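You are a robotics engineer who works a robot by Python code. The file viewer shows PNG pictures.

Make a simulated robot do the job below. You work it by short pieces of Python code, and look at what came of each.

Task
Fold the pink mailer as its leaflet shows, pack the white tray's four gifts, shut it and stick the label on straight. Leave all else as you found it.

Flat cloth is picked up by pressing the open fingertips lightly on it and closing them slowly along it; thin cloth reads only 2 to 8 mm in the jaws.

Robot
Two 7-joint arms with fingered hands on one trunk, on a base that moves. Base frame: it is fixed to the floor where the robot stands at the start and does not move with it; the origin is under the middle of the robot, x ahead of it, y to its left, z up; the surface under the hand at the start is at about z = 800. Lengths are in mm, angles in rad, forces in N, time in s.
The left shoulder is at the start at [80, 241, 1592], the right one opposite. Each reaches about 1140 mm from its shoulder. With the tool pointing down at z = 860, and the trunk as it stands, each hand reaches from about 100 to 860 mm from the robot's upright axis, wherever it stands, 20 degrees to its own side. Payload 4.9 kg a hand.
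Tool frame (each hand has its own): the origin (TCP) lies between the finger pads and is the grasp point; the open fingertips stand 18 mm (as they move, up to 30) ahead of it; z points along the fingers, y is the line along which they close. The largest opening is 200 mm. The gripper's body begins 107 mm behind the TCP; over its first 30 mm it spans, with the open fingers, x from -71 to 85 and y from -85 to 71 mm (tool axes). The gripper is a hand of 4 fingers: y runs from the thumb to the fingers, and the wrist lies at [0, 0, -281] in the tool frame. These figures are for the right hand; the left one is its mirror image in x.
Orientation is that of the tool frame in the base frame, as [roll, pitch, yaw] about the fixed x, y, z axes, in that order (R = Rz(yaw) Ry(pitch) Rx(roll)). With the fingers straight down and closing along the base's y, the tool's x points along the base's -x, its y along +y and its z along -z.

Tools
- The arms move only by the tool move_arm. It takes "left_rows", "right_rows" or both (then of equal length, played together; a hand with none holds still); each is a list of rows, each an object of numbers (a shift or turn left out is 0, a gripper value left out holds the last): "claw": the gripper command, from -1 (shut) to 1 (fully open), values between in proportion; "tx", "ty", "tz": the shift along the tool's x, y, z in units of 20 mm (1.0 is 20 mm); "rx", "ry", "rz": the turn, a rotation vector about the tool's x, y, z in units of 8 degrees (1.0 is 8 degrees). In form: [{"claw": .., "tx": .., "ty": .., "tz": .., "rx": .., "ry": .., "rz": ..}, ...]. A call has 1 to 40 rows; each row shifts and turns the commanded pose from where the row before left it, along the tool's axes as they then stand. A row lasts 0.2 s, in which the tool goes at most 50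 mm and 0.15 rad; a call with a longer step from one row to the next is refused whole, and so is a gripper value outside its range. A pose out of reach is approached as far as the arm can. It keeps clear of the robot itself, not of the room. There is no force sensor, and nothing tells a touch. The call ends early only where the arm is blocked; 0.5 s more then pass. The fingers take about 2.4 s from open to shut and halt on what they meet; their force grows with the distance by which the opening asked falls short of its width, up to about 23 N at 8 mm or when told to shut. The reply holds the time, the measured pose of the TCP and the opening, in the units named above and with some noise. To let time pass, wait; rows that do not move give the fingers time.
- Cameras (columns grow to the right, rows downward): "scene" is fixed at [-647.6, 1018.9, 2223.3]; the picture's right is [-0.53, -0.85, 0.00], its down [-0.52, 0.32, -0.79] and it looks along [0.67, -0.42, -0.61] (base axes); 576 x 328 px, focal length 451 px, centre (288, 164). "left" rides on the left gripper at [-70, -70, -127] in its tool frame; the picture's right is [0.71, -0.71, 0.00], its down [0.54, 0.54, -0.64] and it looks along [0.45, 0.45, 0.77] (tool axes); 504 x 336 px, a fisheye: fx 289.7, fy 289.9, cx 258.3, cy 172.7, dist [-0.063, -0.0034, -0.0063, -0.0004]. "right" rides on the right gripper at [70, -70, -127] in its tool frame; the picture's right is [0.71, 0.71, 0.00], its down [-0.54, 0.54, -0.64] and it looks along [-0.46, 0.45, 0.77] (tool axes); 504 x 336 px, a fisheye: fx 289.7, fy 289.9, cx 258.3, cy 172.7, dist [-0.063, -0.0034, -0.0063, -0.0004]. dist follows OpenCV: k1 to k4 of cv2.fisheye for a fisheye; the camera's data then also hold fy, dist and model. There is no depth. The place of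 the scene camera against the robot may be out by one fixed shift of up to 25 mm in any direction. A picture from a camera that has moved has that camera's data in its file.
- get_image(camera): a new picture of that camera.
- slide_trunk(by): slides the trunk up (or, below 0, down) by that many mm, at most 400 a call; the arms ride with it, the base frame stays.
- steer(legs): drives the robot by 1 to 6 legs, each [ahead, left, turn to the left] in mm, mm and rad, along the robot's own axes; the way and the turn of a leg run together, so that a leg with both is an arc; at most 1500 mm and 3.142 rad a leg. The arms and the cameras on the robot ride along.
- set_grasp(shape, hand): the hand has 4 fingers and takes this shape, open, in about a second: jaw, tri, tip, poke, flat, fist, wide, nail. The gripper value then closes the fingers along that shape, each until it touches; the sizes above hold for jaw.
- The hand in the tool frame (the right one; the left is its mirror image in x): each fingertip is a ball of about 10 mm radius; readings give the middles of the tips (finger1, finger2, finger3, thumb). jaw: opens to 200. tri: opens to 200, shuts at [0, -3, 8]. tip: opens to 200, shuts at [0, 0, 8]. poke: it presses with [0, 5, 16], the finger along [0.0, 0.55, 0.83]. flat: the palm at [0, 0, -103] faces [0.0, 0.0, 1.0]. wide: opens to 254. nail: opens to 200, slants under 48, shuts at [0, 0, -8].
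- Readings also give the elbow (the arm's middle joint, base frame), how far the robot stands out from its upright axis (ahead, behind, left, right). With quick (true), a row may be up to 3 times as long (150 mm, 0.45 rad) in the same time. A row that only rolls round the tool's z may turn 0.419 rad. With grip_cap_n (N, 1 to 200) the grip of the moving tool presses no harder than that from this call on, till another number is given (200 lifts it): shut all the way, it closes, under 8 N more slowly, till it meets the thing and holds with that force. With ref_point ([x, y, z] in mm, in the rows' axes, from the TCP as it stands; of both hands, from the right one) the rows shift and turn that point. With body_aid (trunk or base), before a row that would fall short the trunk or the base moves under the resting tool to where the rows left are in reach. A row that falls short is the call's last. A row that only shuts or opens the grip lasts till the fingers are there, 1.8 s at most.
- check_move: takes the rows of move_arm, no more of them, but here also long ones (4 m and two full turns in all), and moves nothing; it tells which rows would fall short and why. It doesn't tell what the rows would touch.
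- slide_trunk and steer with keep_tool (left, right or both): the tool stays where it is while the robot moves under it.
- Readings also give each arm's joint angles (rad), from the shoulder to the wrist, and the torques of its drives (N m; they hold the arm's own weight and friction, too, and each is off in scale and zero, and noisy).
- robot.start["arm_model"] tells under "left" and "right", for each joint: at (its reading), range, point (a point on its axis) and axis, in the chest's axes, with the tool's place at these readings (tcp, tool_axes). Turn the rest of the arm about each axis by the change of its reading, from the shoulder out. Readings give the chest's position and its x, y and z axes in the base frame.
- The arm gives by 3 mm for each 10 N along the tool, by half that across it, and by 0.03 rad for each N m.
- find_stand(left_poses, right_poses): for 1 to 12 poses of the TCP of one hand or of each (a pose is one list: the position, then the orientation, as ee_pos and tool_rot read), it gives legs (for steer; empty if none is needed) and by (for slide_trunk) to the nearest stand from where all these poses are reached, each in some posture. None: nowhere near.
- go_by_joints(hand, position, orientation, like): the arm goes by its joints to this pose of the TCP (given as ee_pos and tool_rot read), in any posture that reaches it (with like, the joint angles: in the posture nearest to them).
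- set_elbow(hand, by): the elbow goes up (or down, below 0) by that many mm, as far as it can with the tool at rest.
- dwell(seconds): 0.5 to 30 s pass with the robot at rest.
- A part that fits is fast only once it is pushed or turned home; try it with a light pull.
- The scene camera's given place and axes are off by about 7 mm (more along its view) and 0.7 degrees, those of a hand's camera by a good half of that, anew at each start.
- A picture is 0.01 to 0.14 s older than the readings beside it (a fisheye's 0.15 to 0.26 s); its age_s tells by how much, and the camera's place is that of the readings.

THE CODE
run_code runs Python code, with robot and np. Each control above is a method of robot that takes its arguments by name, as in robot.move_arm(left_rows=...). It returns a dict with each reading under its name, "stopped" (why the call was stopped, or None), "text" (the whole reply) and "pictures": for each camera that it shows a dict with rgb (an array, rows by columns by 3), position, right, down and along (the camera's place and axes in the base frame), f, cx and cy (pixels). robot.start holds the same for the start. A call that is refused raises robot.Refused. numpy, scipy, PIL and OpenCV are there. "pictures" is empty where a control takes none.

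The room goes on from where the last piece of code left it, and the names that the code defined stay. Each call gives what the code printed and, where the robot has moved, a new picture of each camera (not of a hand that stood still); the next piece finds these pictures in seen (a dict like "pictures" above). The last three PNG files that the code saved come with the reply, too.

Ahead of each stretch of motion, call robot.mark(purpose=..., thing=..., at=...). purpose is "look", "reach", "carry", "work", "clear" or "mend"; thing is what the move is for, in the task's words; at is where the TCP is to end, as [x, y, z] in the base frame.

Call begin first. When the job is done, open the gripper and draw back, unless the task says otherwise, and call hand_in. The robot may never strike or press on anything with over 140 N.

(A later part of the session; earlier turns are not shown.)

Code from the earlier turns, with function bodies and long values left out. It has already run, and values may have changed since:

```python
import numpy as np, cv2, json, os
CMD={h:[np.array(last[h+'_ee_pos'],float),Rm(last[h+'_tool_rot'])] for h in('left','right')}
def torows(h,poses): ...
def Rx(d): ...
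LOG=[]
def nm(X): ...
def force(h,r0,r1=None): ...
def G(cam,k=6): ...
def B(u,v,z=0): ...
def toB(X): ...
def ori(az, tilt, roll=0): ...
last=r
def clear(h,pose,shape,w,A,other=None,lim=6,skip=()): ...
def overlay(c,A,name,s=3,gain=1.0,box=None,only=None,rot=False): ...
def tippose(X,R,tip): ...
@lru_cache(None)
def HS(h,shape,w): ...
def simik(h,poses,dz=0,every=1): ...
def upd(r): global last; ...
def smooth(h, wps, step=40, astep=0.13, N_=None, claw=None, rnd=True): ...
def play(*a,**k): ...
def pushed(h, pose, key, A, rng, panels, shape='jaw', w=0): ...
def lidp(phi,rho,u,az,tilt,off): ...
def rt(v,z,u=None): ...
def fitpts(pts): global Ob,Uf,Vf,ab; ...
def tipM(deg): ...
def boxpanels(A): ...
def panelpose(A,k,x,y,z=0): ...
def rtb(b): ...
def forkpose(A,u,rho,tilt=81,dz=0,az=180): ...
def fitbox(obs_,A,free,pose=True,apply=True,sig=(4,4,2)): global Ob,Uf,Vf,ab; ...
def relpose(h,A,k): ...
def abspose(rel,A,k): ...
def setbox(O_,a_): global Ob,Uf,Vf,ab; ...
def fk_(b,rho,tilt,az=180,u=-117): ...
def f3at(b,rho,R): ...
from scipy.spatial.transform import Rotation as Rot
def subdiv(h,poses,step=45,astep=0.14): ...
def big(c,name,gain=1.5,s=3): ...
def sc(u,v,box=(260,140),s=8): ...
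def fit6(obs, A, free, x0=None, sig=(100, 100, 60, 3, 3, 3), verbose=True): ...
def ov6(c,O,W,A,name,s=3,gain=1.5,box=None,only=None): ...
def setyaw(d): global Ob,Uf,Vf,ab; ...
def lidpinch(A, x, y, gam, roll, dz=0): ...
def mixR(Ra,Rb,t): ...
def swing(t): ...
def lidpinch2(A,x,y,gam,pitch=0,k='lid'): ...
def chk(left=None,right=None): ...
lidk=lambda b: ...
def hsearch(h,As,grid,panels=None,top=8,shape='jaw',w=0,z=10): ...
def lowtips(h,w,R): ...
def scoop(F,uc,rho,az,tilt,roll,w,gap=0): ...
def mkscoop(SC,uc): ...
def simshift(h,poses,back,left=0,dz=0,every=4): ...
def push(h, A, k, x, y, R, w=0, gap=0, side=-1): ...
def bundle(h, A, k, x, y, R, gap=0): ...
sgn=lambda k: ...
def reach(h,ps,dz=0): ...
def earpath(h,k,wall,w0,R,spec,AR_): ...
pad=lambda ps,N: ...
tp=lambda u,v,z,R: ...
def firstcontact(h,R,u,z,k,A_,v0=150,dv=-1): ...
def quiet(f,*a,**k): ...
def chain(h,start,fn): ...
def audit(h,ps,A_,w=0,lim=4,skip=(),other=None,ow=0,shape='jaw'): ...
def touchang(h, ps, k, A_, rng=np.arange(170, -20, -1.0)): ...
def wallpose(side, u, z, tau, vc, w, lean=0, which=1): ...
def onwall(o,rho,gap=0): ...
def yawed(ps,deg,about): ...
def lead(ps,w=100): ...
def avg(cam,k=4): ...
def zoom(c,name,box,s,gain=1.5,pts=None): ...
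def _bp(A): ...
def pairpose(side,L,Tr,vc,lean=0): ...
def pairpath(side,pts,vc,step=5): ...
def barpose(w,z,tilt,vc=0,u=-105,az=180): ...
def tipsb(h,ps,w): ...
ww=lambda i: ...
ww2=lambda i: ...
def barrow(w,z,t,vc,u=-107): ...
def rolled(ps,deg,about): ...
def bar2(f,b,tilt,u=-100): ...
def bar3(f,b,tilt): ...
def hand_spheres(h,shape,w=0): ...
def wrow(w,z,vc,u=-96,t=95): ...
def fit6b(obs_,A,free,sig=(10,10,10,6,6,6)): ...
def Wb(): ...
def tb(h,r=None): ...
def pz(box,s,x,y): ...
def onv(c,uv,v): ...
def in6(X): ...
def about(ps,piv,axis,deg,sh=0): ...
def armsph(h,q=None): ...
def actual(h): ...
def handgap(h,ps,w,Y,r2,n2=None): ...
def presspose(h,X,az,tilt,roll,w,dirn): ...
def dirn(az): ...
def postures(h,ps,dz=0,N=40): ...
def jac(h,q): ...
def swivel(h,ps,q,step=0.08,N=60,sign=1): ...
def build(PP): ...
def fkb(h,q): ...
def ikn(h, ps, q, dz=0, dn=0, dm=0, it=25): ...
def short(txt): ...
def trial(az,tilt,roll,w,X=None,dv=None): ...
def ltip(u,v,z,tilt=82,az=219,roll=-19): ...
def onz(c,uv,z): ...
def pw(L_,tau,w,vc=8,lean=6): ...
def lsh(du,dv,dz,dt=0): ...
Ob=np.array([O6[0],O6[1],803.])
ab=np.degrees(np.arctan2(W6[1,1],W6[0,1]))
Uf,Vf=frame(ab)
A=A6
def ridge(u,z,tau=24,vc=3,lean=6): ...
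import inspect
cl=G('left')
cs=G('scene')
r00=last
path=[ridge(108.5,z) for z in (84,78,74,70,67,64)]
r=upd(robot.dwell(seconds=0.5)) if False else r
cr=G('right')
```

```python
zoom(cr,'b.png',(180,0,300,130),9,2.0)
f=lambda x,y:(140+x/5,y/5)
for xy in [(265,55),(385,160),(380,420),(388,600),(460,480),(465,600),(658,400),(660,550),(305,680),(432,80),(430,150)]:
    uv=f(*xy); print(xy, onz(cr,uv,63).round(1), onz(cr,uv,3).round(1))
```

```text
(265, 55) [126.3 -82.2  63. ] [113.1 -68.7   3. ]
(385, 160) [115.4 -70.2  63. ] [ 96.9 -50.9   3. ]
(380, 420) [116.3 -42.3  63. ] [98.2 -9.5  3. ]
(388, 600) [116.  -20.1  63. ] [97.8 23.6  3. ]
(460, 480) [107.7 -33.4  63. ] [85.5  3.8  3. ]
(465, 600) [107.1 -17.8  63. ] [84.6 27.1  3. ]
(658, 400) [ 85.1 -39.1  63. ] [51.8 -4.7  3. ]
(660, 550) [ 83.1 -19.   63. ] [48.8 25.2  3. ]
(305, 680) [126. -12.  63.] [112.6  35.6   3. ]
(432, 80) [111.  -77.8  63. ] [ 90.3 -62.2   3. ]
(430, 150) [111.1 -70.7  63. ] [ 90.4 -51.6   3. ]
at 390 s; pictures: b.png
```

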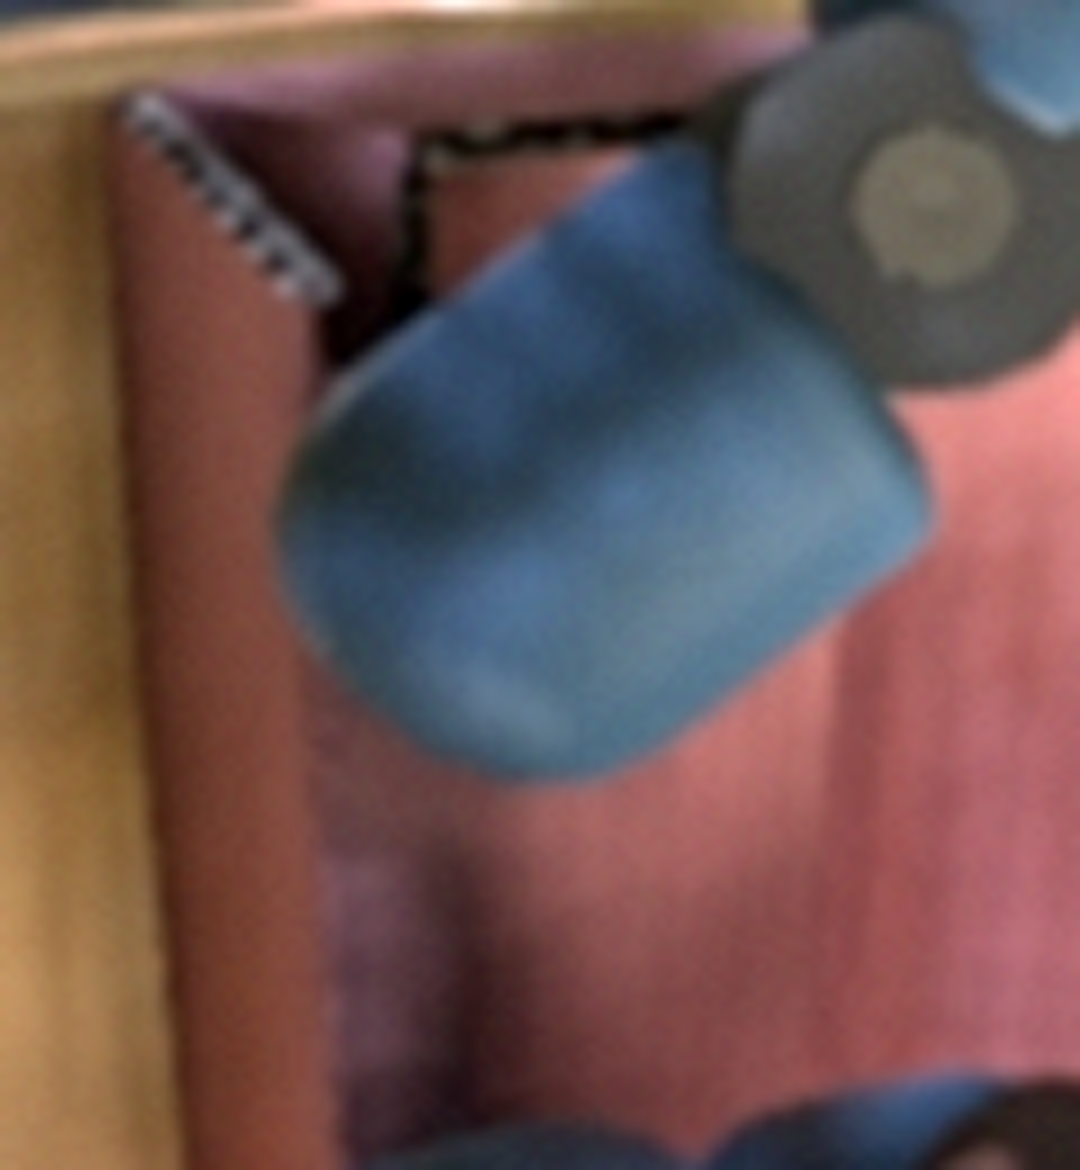

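```python
Ob=Ob+Uf*3.0; 
A.update(oR=88.5,sR=80,iR=53)
overlay(cr,A,'a.png',s=5,gain=1.6,box=(160,0,330,150),only=['oR','sR','iR','F'])
print(tb('right'))
Y,r2,n2=actual('right')
def lpush(u,z,tilt,az=180,vc=0,roll=45):
    R=ori(az,tilt,roll); P,names=HS('left','jaw',0); ti=[i for i,k in enumerate(names) if k.endswith('tip')]
    U=(P[ti,:3]@R.T)@Uf; lead=[t for t,x in zip(ti,U) if x>U.max()-3]
    return tippose(B(u,vc,z),R,P[lead,:3].mean(0))
for roll in (45,-45,135,-135):
    ps=lpush(93,26,55,180,0,roll); print(roll,'cam',toB(ps[0]+ps[1]@[-70,-70,-127]).round())
A2=dict(A,sR=90,iR=91)
for tilt in (45,50,55,60,65):
  for az in (180,188):
    for vc in (0,-5):
        ps=lpush(92,27,tilt,az,vc,45)
        print(tilt,az,vc,clear('left',ps,'jaw',0,A2,lim=8,skip=('iR',))[:4],handgap('left',ps,0,Y,r2,n2))
for r_ in LOG[-14:]:
    print(r_['time'], toB(np.array(r_['left_ee_pos'])).round(), np.round(r_['left_joint angles'],2), r_['left_shape'], r_['left_grip_width'])
```

```text
[[ 88.6  -4.5  78.7]
 [ 88.1   8.7  78.3]
 [100.5  11.2  74.8]
 [100.6  -1.9  74.6]]
45 cam [-24. -99.  99.]
-45 cam [-81.  -0.  18.]
135 cam [ 33.  -0. 180.]
-135 cam [-24.  99.  99.]
45 180 0 [('eFR', 'f1tip', 6), ('eBR', 'f2tip', 6), ('lid', 'palm', 6), ('base', 'f3tip', 7)] (0, 'f2m', 'f2tip')
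45 180 -5 [('eFR', 'f1tip', 6), ('base', 'f3tip', 7), ('base', 'thtip', 7), ('eBR', 'f2tip', 7)] (-3, 'f2m', 'f2tip')
45 188 0 [('eFR', 'f1tip', 5), ('base', 'f3tip', 7), ('base', 'thtip', 7), ('eFR', 'f1d', 7)] (1, 'f2m', 'f2tip')
45 188 -5 [('eFR', 'f1tip', 5), ('eFR', 'f1d', 6), ('base', 'f3tip', 7), ('base', 'thtip', 7)] (-1, 'f2m', 'f2tip')
50 180 0 [('base', 'f3tip', 6), ('base', 'thtip', 6), ('eFR', 'f1tip', 6), ('eBR', 'f2tip', 6)] (3, 'f2m', 'f2tip')
50 180 -5 [('base', 'f3tip', 6), ('base', 'thtip', 6), ('eFR', 'f1tip', 6), ('base', 'thd', 7)] (1, 'f2m', 'f2tip')
50 188 0 [('eFR', 'f1tip', 5), ('base', 'f3tip', 6), ('base', 'thtip', 6), ('base', 'thd', 7)] (4, 'f2m', 'f2tip')
50 188 -5 [('F', 'palm', 4), ('F', 'thp', 5), ('eFR', 'f1tip', 5), ('base', 'f3tip', 6)] (2, 'f2m', 'f2tip')
55 180 0 [('base', 'f3tip', 5), ('base', 'thtip', 5), ('base', 'thd', 6), ('base', 'f3d', 6)] (7, 'f2m', 'f2tip')
55 180 -5 [('base', 'f3tip', 5), ('base', 'thtip', 5), ('base', 'thd', 6), ('base', 'f3d', 6)] (5, 'f2m', 'f2tip')
55 188 0 [('F', 'palm', 1), ('base', 'f3tip', 5), ('base', 'thtip', 5), ('eFR', 'f1tip', 5)] (7, 'f2m', 'f2tip')
55 188 -5 [('F', 'palm', -4), ('F', 'thp', 2), ('base', 'f3tip', 5), ('base', 'thtip', 5)] (6, 'f2m', 'f2tip')
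60 180 0 [('base', 'thm', 5), ('base', 'thtip', 5), ('base', 'f3m', 5), ('base', 'thd', 5)] (9, 'f2m', 'f2tip')
60 180 -5 [('base', 'thm', 5), ('base', 'thtip', 5), ('base', 'f3m', 5), ('base', 'thd', 5)] (8, 'f2m', 'f2tip')
60 188 0 [('F', 'palm', -4), ('base', 'thm', 5), ('base', 'thtip', 5), ('base', 'f3m', 5)] (10, 'f2m', 'f2tip')
60 188 -5 [('F', 'palm', -7), ('F', 'thp', 0), ('base', 'thm', 5), ('base', 'thtip', 5)] (9, 'f2m', 'f2tip')
65 180 0 [('base', 'thm', 3), ('base', 'f3m', 3), ('base', 'thd', 3), ('base', 'f3d', 3)] (12, 'f2m', 'f2tip')
65 180 -5 [('F', 'palm', 1), ('base', 'thm', 3), ('base', 'f3m', 3), ('base', 'thd', 3)] (11, 'f2m', 'f2tip')
65 188 0 [('F', 'palm', -12), ('base', 'thm', 3), ('base', 'f3m', 3), ('base', 'thd', 3)] (13, 'f2m', 'f2tip')
65 188 -5 [('F', 'palm', -16), ('F', 'thp', -1), ('base', 'thm', 3), ('base', 'f3m', 3)] (12, 'f2m', 'f2tip')
354.1 [ 151. -148.   30.] [ 1.36 -0.94 -0.5   1.69  0.9  -1.64 -2.61] wide 200.4
356.1 [ 150. -147.   32.] [ 1.35 -0.94 -0.5   1.69  0.91 -1.64 -2.63] wide 199.9
364.8 [ 150. -147.   32.] [ 1.35 -0.94 -0.5   1.69  0.91 -1.63 -2.64] wide 199.8
375.0 [ 150. -147.   32.] [ 1.35 -0.94 -0.5   1.69  0.91 -1.63 -2.64] wide 199.8
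376.1 [ 150. -147.   32.] [ 1.35 -0.94 -0.5   1.69  0.91 -1.63 -2.64] wide 199.8
377.6 [ 150. -148.   32.] [ 1.35 -0.94 -0.5   1.69  0.91 -1.63 -2.63] wide 199.8
378.6 [ 151. -148.   31.] [ 1.35 -0.94 -0.5   1.69  0.91 -1.63 -2.63] wide 199.8
380.1 [ 150. -148.   31.] [ 1.35 -0.94 -0.5   1.69  0.91 -1.63 -2.63] wide 199.6
381.5 [ 137. -168.   51.] [ 1.34 -0.95 -0.44  1.72  0.98 -1.74 -2.59] wide 199.0
382.2 [ 137. -168.   51.] [ 1.35 -0.95 -0.44  1.72  0.98 -1.74 -2.59] wide 199.4
383.8 [ 152. -152.   29.] [ 1.35 -0.94 -0.49  1.69  0.91 -1.64 -2.62] wide 200.3
384.6 [ 151. -152.   30.] [ 1.35 -0.94 -0.49  1.69  0.91 -1.64 -2.62] wide 200.7
388.3 [ 152. -151.   32.] [ 1.35 -0.94 -0.49  1.69  0.92 -1.64 -2.65] wide 199.8
389.8 [ 153. -152.   32.] [ 1.35 -0.94 -0.5   1.69  0.92 -1.64 -2.64] wide 199.7
at 390 s; pictures: a.png
```

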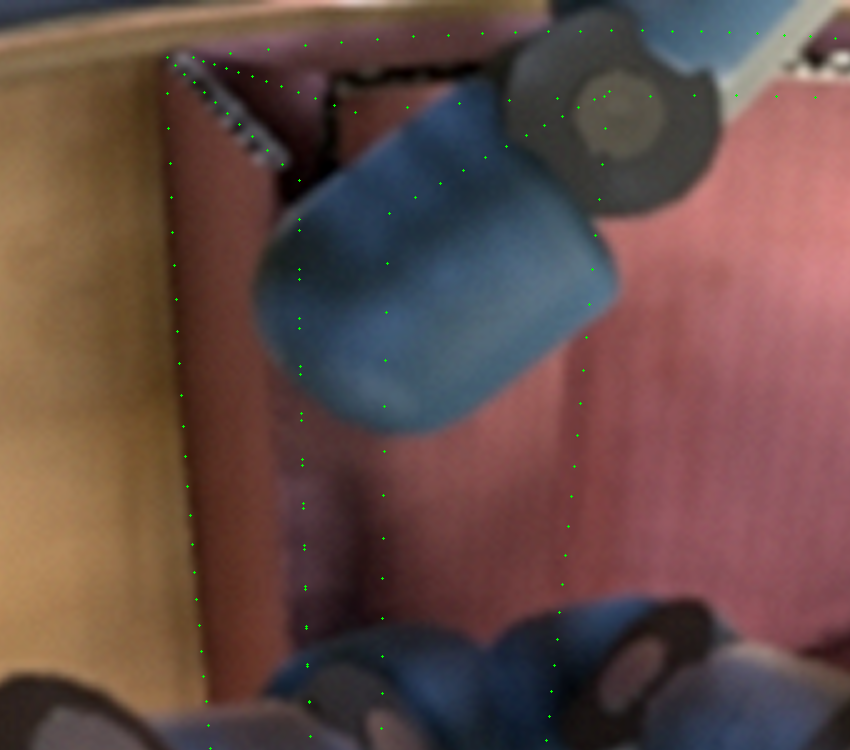

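```python
prev=None
for r_ in LOG[-50:-12]:
    p=np.array(r_['left_ee_pos'])
    if prev is None or np.linalg.norm(p-prev)>4:
        R=Rot.from_euler('xyz',r_['left_tool_rot']).as_matrix(); zz=-R[:,2]
        print(r_['time'], toB(p).round(), 'az',round(np.degrees(np.arctan2(zz@Vf,zz@Uf))%360),'tilt',round(np.degrees(np.arccos(zz[2]))), np.round(r_['left_joint angles'],2), r_['left_shape'], r_['left_grip_width'], nm(np.array(r_['left_elbow'])).round())
    prev=p
```

```text
304.5 [-111.   14.  124.] az 179 tilt 95 [ 1.28  0.55 -1.66  1.3   2.29 -1.38 -1.09] wide 221.2 [ 244.  386. 1051.]
332.1 [-112.   22.  114.] az 179 tilt 95 [ 1.23  0.56 -1.64  1.24  2.31 -1.38 -1.12] wide 196.4 [ 256.  385. 1054.]
339.1 [-214.   20.  126.] az 179 tilt 95 [ 1.09  0.33 -0.92  1.18  1.88 -1.83 -0.96] wide 253.5 [ 242.  318. 1021.]
341.9 [ -45. -161.   87.] az 210 tilt 89 [ 1.32 -0.73 -0.36  1.91  1.15 -1.94 -2.11] wide 199.5 [  84.  -82. 1075.]
344.0 [ 135. -154.   50.] az 215 tilt 90 [ 1.37 -0.98 -0.43  1.72  0.99 -1.68 -2.6 ] wide 199.5 [  79. -165. 1155.]
345.5 [ 138. -146.   41.] az 215 tilt 83 [ 1.36 -1.01 -0.46  1.78  0.88 -1.59 -2.59] wide 199.5 [  74. -176. 1166.]
346.6 [ 140. -146.   34.] az 215 tilt 83 [ 1.36 -1.   -0.46  1.76  0.89 -1.58 -2.62] wide 200.3 [  76. -172. 1166.]
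347.9 [ 135. -146.   23.] az 216 tilt 79 [ 1.34 -1.01 -0.46  1.78  0.86 -1.53 -2.63] wide 200.9 [  68. -171. 1166.]
348.8 [ 134. -145.   38.] az 216 tilt 80 [ 1.35 -1.03 -0.46  1.82  0.86 -1.56 -2.6 ] wide 199.8 [  68. -178. 1174.]
350.7 [ 146. -147.   26.] az 216 tilt 83 [ 1.37 -1.   -0.46  1.73  0.9  -1.57 -2.63] wide 199.9 [  79. -170. 1162.]
352.0 [ 133. -144.   50.] az 214 tilt 91 [ 1.35 -0.94 -0.46  1.7   1.02 -1.67 -2.58] wide 199.4 [  74. -156. 1143.]
354.1 [ 151. -148.   30.] az 210 tilt 86 [ 1.36 -0.94 -0.5   1.69  0.9  -1.64 -2.61] wide 200.4 [  81. -156. 1142.]
at 390 s; pictures: none, as the robot has not moved
```

```python
p0,R0_=CMD['left']
def arcpose(th,r=38,tilt=58,vc=0,gap=11.2,piv=(104.0,63.0)):
    t=np.radians(th); u=piv[0]-r*np.sin(t)-gap*np.cos(t); z=piv[1]-r*np.cos(t)+gap*np.sin(t)
    return lpush(u,z,tilt,180,vc,45)
wps=[(p0+B(-12,-16,26)-B(0,0,0),R0_),(B(60,-175,80),ori(211,86,-15)),(B(-40,-150,110),ori(205,80,5)),(B(-45,-60,125),ori(188,68,33)),(B(0,-2,85),ori(180,60,45)),arcpose(50,gap=24)]
pathL=smooth('left',wps,step=32,astep=0.12)
print(len(pathL)); 
pathL[1]=pathL[1]+(-1,)
print(short(chk(left=pathL)))
simik('left',pathL,every=3)
wf=lambda i:max(0,min(200,200-(i-2)*254/12))
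for i,q in enumerate(pathL):
    c=clear('left',q[:2],'jaw',int(wf(i)),A,lim=10); print(i,toB(q[0]).round(),int(wf(i)),c[:3],handgap('left',q[:2],int(wf(i)),Y,r2,n2))
```

```text
16
every row is in reach
0 [ 1.33 -0.98 -0.46  1.79  0.92 -1.68 -2.57] 0.0 0.0 elbow [  61. -165. 1157.] wrist [300.  30. 879.]
3 [ 1.36 -0.92 -0.4   1.94  0.95 -1.86 -2.33] 0.0 0.0 elbow [  73. -150. 1137.] wrist [294. 120. 912.]
6 [ 1.39 -0.75 -0.48  2.04  0.95 -2.01 -1.8 ] 0.0 0.0 elbow [  97.  -97. 1084.] wrist [339. 217. 963.]
9 [ 1.38 -0.54 -0.75  2.03  0.87 -2.01 -1.28] 0.0 0.0 elbow [ 119.  -25. 1037.] wrist [ 440.  237. 1017.]
12 [ 1.62 -0.29 -1.29  1.83  0.86 -1.91 -0.86] 0.0 0.0 elbow [ 176.   63. 1006.] wrist [ 564.  207. 1038.]
15 [ 1.79 -0.28 -1.63  1.65  0.74 -1.75 -0.78] 0.0 0.0 elbow [ 197.   64. 1009.] wrist [ 608.  123. 1010.]
0 [ 136. -166.   54.] 200 [] (31, 'f3tip', 'f1m')
1 [ 113. -174.   66.] 200 [] (40, 'f3tip', 'f1m')
2 [  79. -177.   75.] 200 [] (59, 'f3tip', 'f1m')
3 [  48. -172.   84.] 178 [] (79, 'f2tip', 'cam')
4 [  14. -164.   94.] 157 [] (102, 'f2tip', 'cam')
5 [ -19. -156.  103.] 136 [] (127, 'f2tip', 'f1p')
6 [ -40. -150.  110.] 115 [] (137, 'f2tip', 'f1p')
7 [ -48. -141.  115.] 94 [] (135, 'f2tip', 'f1p')
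8 [ -52. -122.  119.] 73 [] (127, 'f2tip', 'f1p')
9 [-51. -98. 123.] 51 [] (117, 'f2tip', 'f1p')
10 [-48. -74. 125.] 30 [] (109, 'f2tip', 'f1p')
11 [-41. -51. 123.] 9 [] (101, 'f2tip', 'f1m')
12 [-25. -25. 109.] 0 [] (80, 'f2tip', 'f1m')
13 [-5. -5. 89.] 0 [] (60, 'f1tip', 'f1d')
14 [17.  2. 73.] 0 [('dL', 'palm', 4), ('lid', 'palm', 5)] (38, 'f2tip', 'f2tip')
15 [46. -0. 57.] 0 [('lid', 'palm', 6), ('iR', 'f3tip', 7), ('iR', 'thtip', 7)] (15, 'f2d', 'f2tip')
at 390 s; pictures: scene
```

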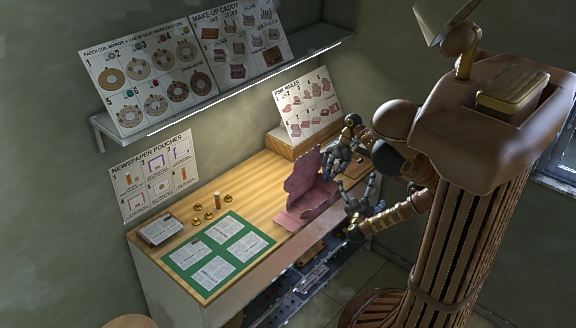

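```python
robot.mark(purpose='reach',thing='pink mailer: right inner wall',at=[float(x) for x in pathL[13][0]])
r=play(left=pathL[:14])
print(tb('left'),tb('right'),force('right',r00))
cl=G('left'); cr=G('right'); zoom(cr,'b.png',(140,0,420,190),4,1.8); zoom(cl,'a.png',(0,0,504,336),2.5)
```

```text
>> left joints allow a turn about the tool's z of: [2.443, -3.491]
left [607.9  91.7 886.5] err [ 3.  -3.3 -6. ] [-0.6  1.3 -0.6] w 151.3 wide q [ 1.01  0.06 -1.06  1.72  1.12 -1.59 -0.59]
right [641.8  -4.6 875.1] err [ 1.1  1.7 -2. ] [-0.3  0.4  0.2] w 0.0 jaw q [-1.    0.12  1.02  1.95  0.34 -1.92 -0.73]
t 393.1 stopped None
[[ 29.  -52.8 123.1]
 [ 31.1  47.9 123. ]
 [-29.9  72.3  12. ]
 [-25.5 -65.7  24.7]] [[ 89.8  -3.3  67. ]
 [ 88.7  10.8  66.5]
 [101.4  12.2  61.3]
 [103.   -0.8  61.8]] [1.6 2.6 0.3]
at 395 s; pictures: scene, right, left, b.png, a.png
```

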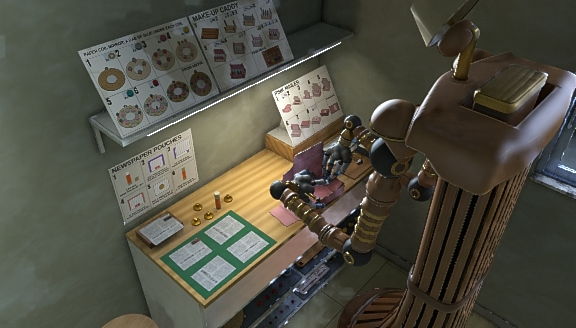

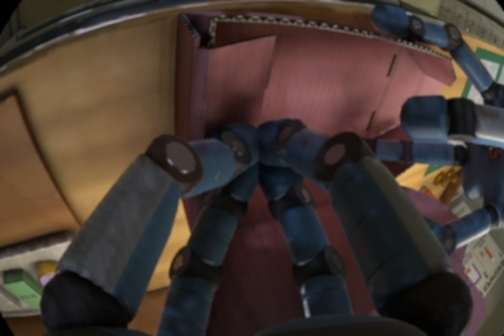

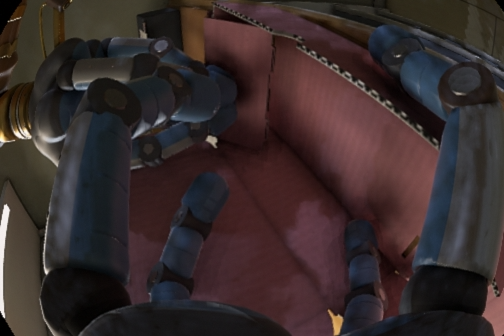

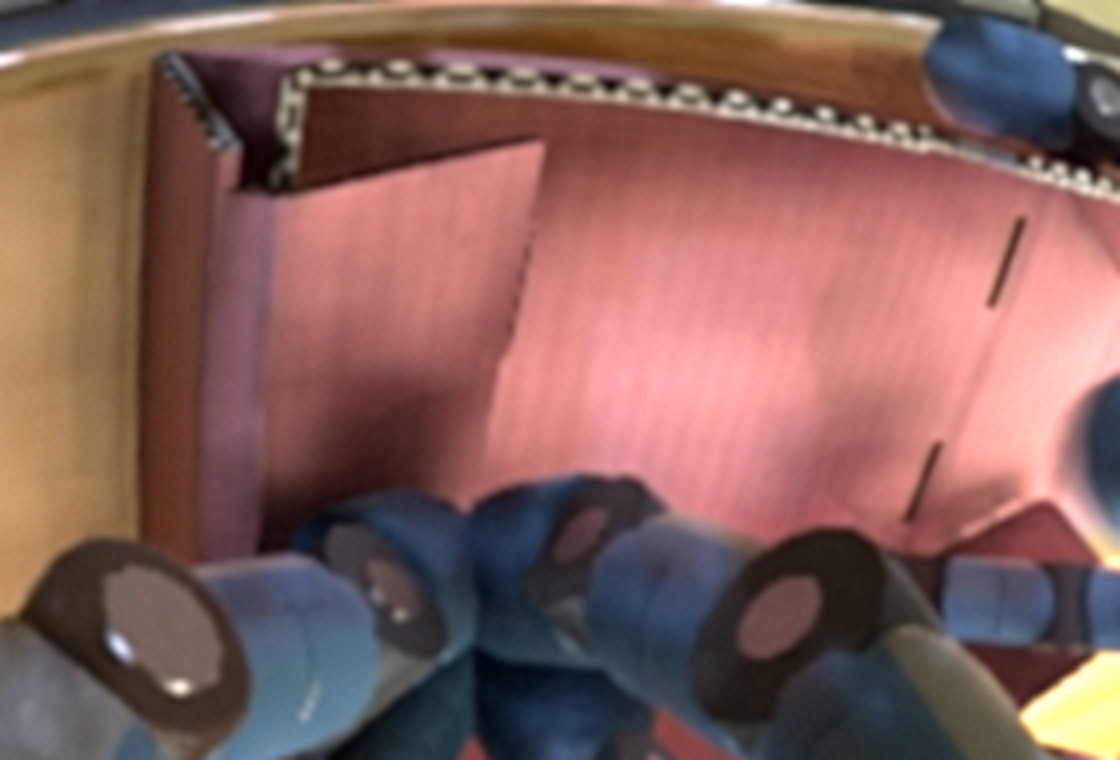

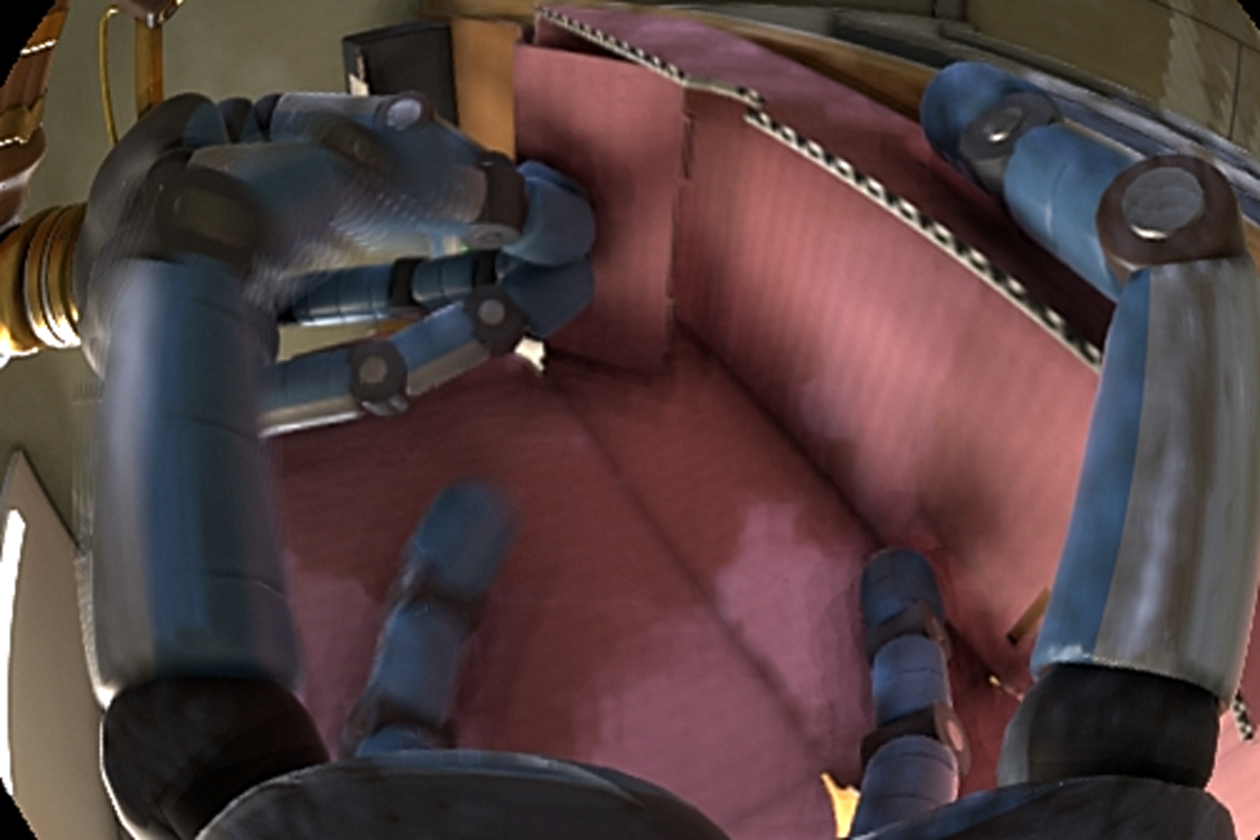

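```python
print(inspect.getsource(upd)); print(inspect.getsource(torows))
r=upd(robot.dwell(seconds=0.5))
print(tb('left'),tb('right'))
print(r['text'][:900])
cl=G('left'); cr=G('right'); cs=G('scene'); zoom(cr,'b.png',(0,0,504,336),2.5,1.6); zoom(cl,'a.png',(0,0,504,336),2.5); zoom(cs,'c.png',(240,110,400,260),6,1.3)
```

```text
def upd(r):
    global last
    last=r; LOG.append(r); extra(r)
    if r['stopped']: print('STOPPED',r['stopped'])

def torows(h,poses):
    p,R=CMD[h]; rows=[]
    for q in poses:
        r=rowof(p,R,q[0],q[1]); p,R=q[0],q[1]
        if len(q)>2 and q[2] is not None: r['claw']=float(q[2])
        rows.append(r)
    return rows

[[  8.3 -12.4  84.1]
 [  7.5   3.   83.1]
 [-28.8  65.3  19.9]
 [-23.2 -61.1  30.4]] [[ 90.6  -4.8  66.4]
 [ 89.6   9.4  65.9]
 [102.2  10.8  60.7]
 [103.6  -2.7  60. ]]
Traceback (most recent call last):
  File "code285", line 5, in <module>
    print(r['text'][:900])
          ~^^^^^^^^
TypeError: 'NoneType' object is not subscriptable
at 398 s; pictures: scene, left
```

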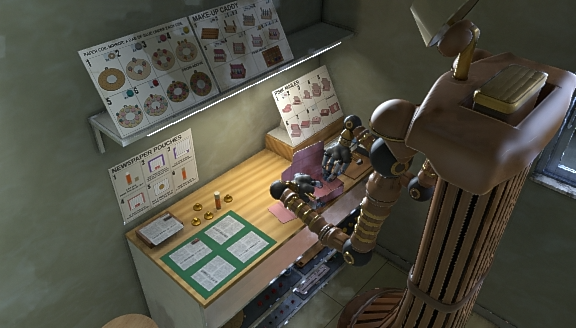

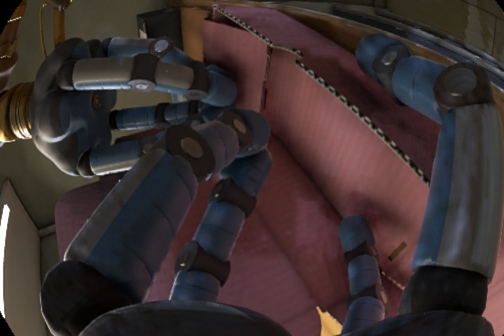

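```python
print(last['text'][:1000])
cl=G('left'); cr=G('right'); cs=G('scene'); zoom(cr,'b.png',(0,0,504,336),2.5,1.6); zoom(cl,'a.png',(0,0,504,336),2.5,1.8); zoom(cs,'c.png',(240,110,400,260),6,1.3)
```

```text
time: 397.7
left_ee_pos: [606.0, 92.6, 887.5]
left_tool_rot: [2.233, 0.663, 0.724]
left_grip_width: 97.1
left_shape: wide
left_fingertips: [[-9.1, -2.2, 9.5], [2.8, 7.7, 9.3], [98.3, -0.3, 8.1], [0.1, -80.7, 8.1]]
left_joint angles: [1.014, 0.058, -1.056, 1.724, 1.112, -1.593, -0.599]
left_joint torques: [0.55, 7.48, 1.18, 14.48, 1.95, 0.43, 0.22]
left_elbow: [135.7, 240.8, 990.4]
right_ee_pos: [640.6, -5.8, 874.5]
right_tool_rot: [2.769, -0.216, 2.699]
right_grip_width: 0.0
right_shape: jaw
right_fingertips: [[11.0, 0.9, 8.5], [1.2, 10.9, 10.7], [-9.1, 1.8, 10.4], [-0.3, -8.4, 9.3]]
right_joint angles: [-1.0, 0.117, 1.025, 1.951, 0.344, -1.916, -0.726]
right_joint torques: [0.1, 10.0, 2.47, 14.37, 0.8, 0.11, -0.47]
right_elbow: [260.5, -198.0, 993.1]
trunk travel left (down, up): [-454.0, 386.0]
robot x, y, heading: [66.0, -44.7, 0.253]
stands out: [646.0, 300.0, 349.0, 349.0]
chest position: [70.9, -43.5, 1436.1]
chest axes: [[0.9682, 0.2503, -0.0029], [-0.2503, 0.9682, -0.0002], [0.
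at 403 s; pictures: b.png, a.png, c.png
```

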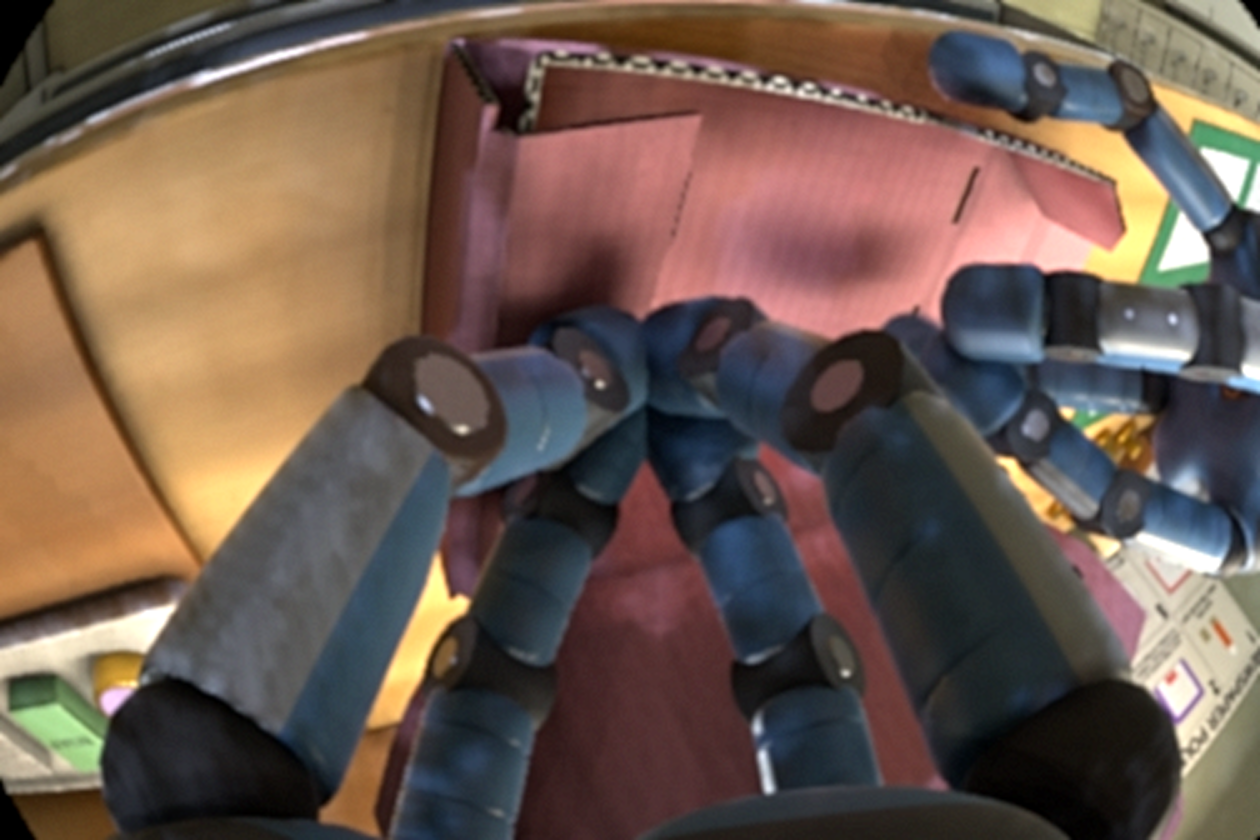

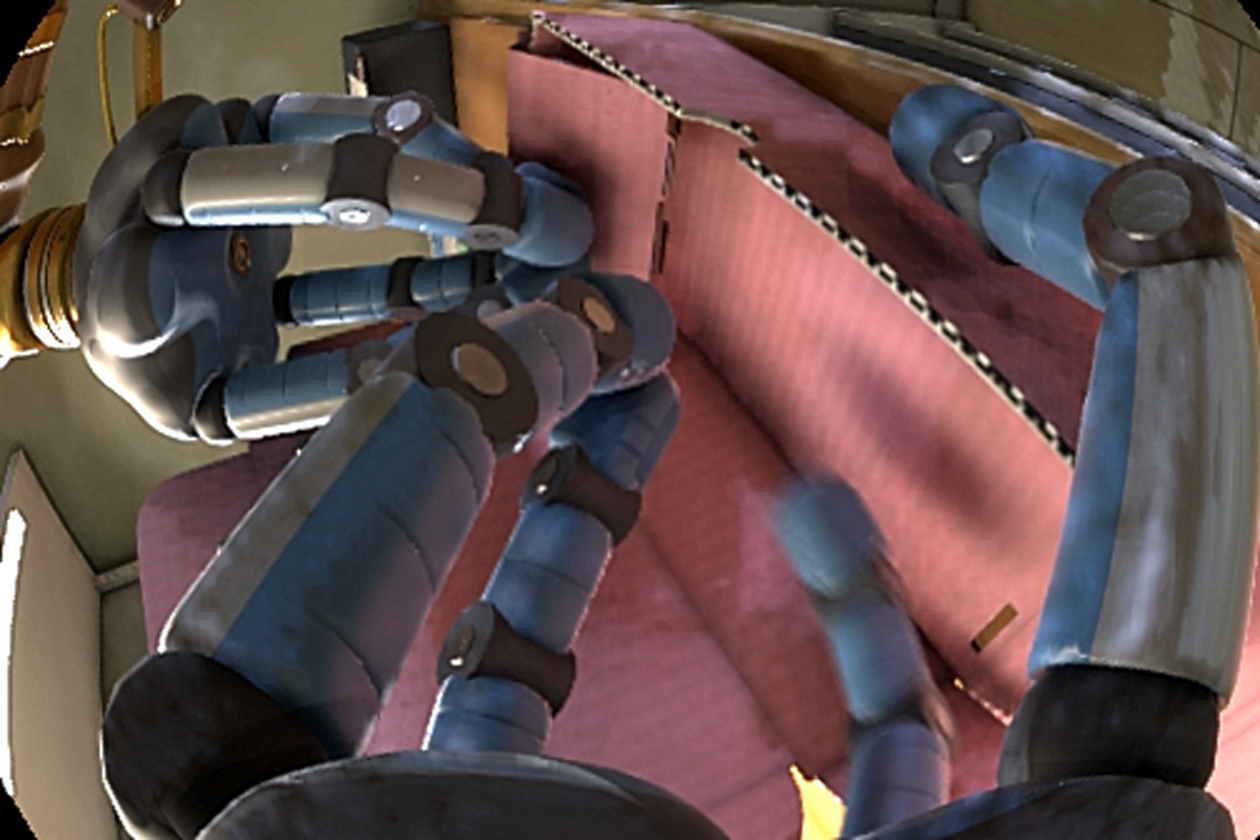

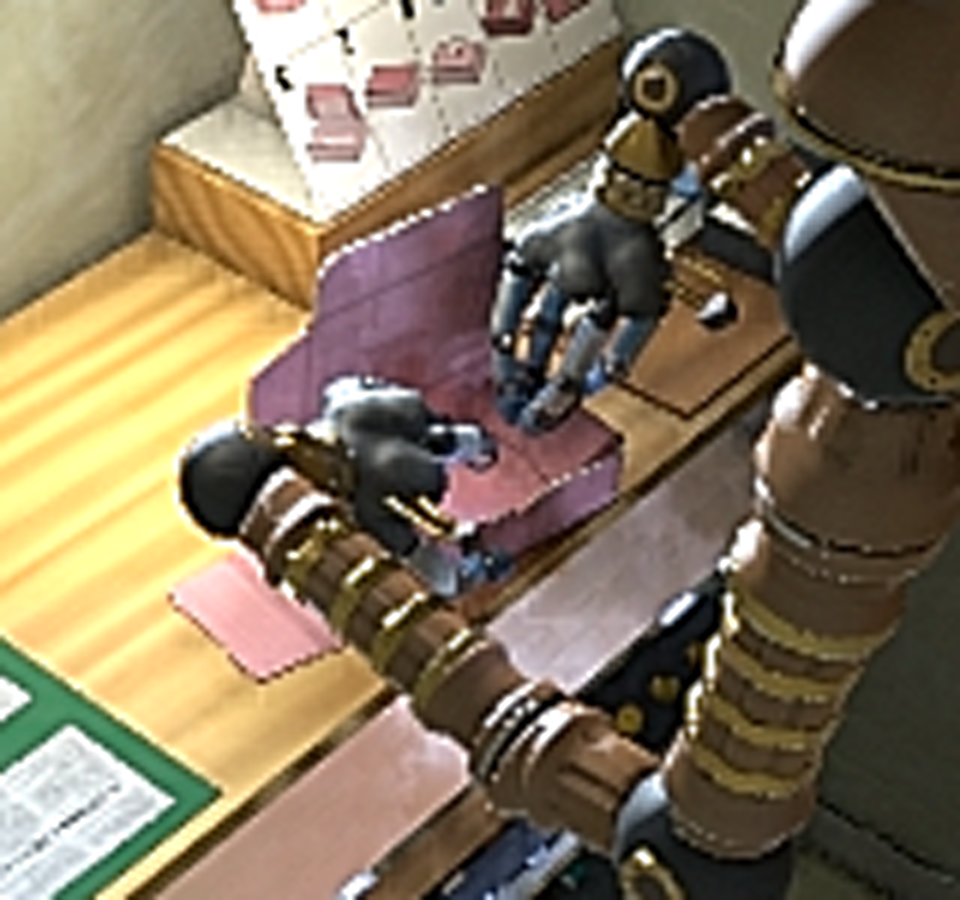

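```python
p0,R0_=CMD['left']
d=lambda u,v,z: B(u,v,z)-B(0,0,0)
path=[(p0+d(0,-14,6),R0_),(p0+d(-2,-22,28),R0_),(p0+d(-5,-22,55),R0_),(p0+d(-6,-20,66),R0_)]
robot.mark(purpose='mend',thing='pink mailer: free the left thumb from the front wall',at=[float(x) for x in path[-1][0]])
r=play(left=path)
print(tb('left'),tb('right'))
```

```text
>> left joints allow a turn about the tool's z of: [2.443, -3.491]
left [588.3  93.  953.5] err [ 4.3 -2.3 -5. ] [-0.5  0.8 -0.4] w 57.1 wide q [ 1.02  0.03 -1.02  1.9   1.1  -1.7  -0.47]
right [640.6  -5.7 874.6] err [-0.1  0.6 -2.5] [-0.2  0.2  0.2] w 0.0 jaw q [-1.    0.12  1.02  1.95  0.34 -1.92 -0.73]
t 404.4 stopped None
[[  3.3 -29.7 148.7]
 [  5.7 -13.9 152.4]
 [ -2.3 -16.  138.8]
 [-24.8 -69.8 103.6]] [[ 90.5  -4.7  66.5]
 [ 89.5   9.4  66. ]
 [102.1  10.8  60.8]
 [103.5  -2.6  60.1]]
at 404 s; pictures: scene, left
```

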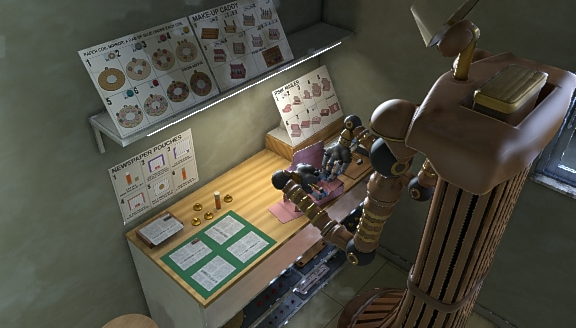

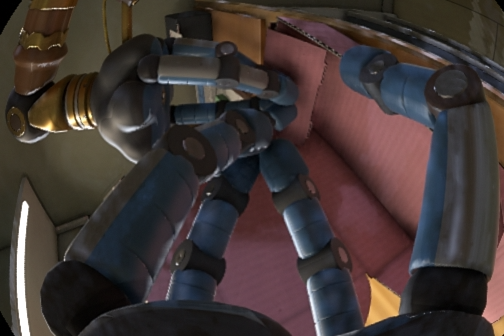

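```python
upd(robot.dwell(seconds=1.0)); print(tb('left'),tb('right'), last['left_grip_width'])
cl=G('left'); cr=G('right'); cs=G('scene'); zoom(cr,'b.png',(0,0,504,336),3,1.6); zoom(cl,'a.png',(0,0,504,336),3,1.8); zoom(cs,'c.png',(240,110,400,260),6,1.3)
```

```text
[[  3.3 -29.7 148.6]
 [  6.4 -13.1 152.8]
 [ -2.3 -16.  139.6]
 [ -4.8 -33.  135.3]] [[ 90.5  -4.7  66.5]
 [ 89.5   9.4  66. ]
 [102.1  10.8  60.8]
 [103.5  -2.6  60.1]] 2.1
at 407 s; pictures: scene, left, b.png, a.png, c.png
```

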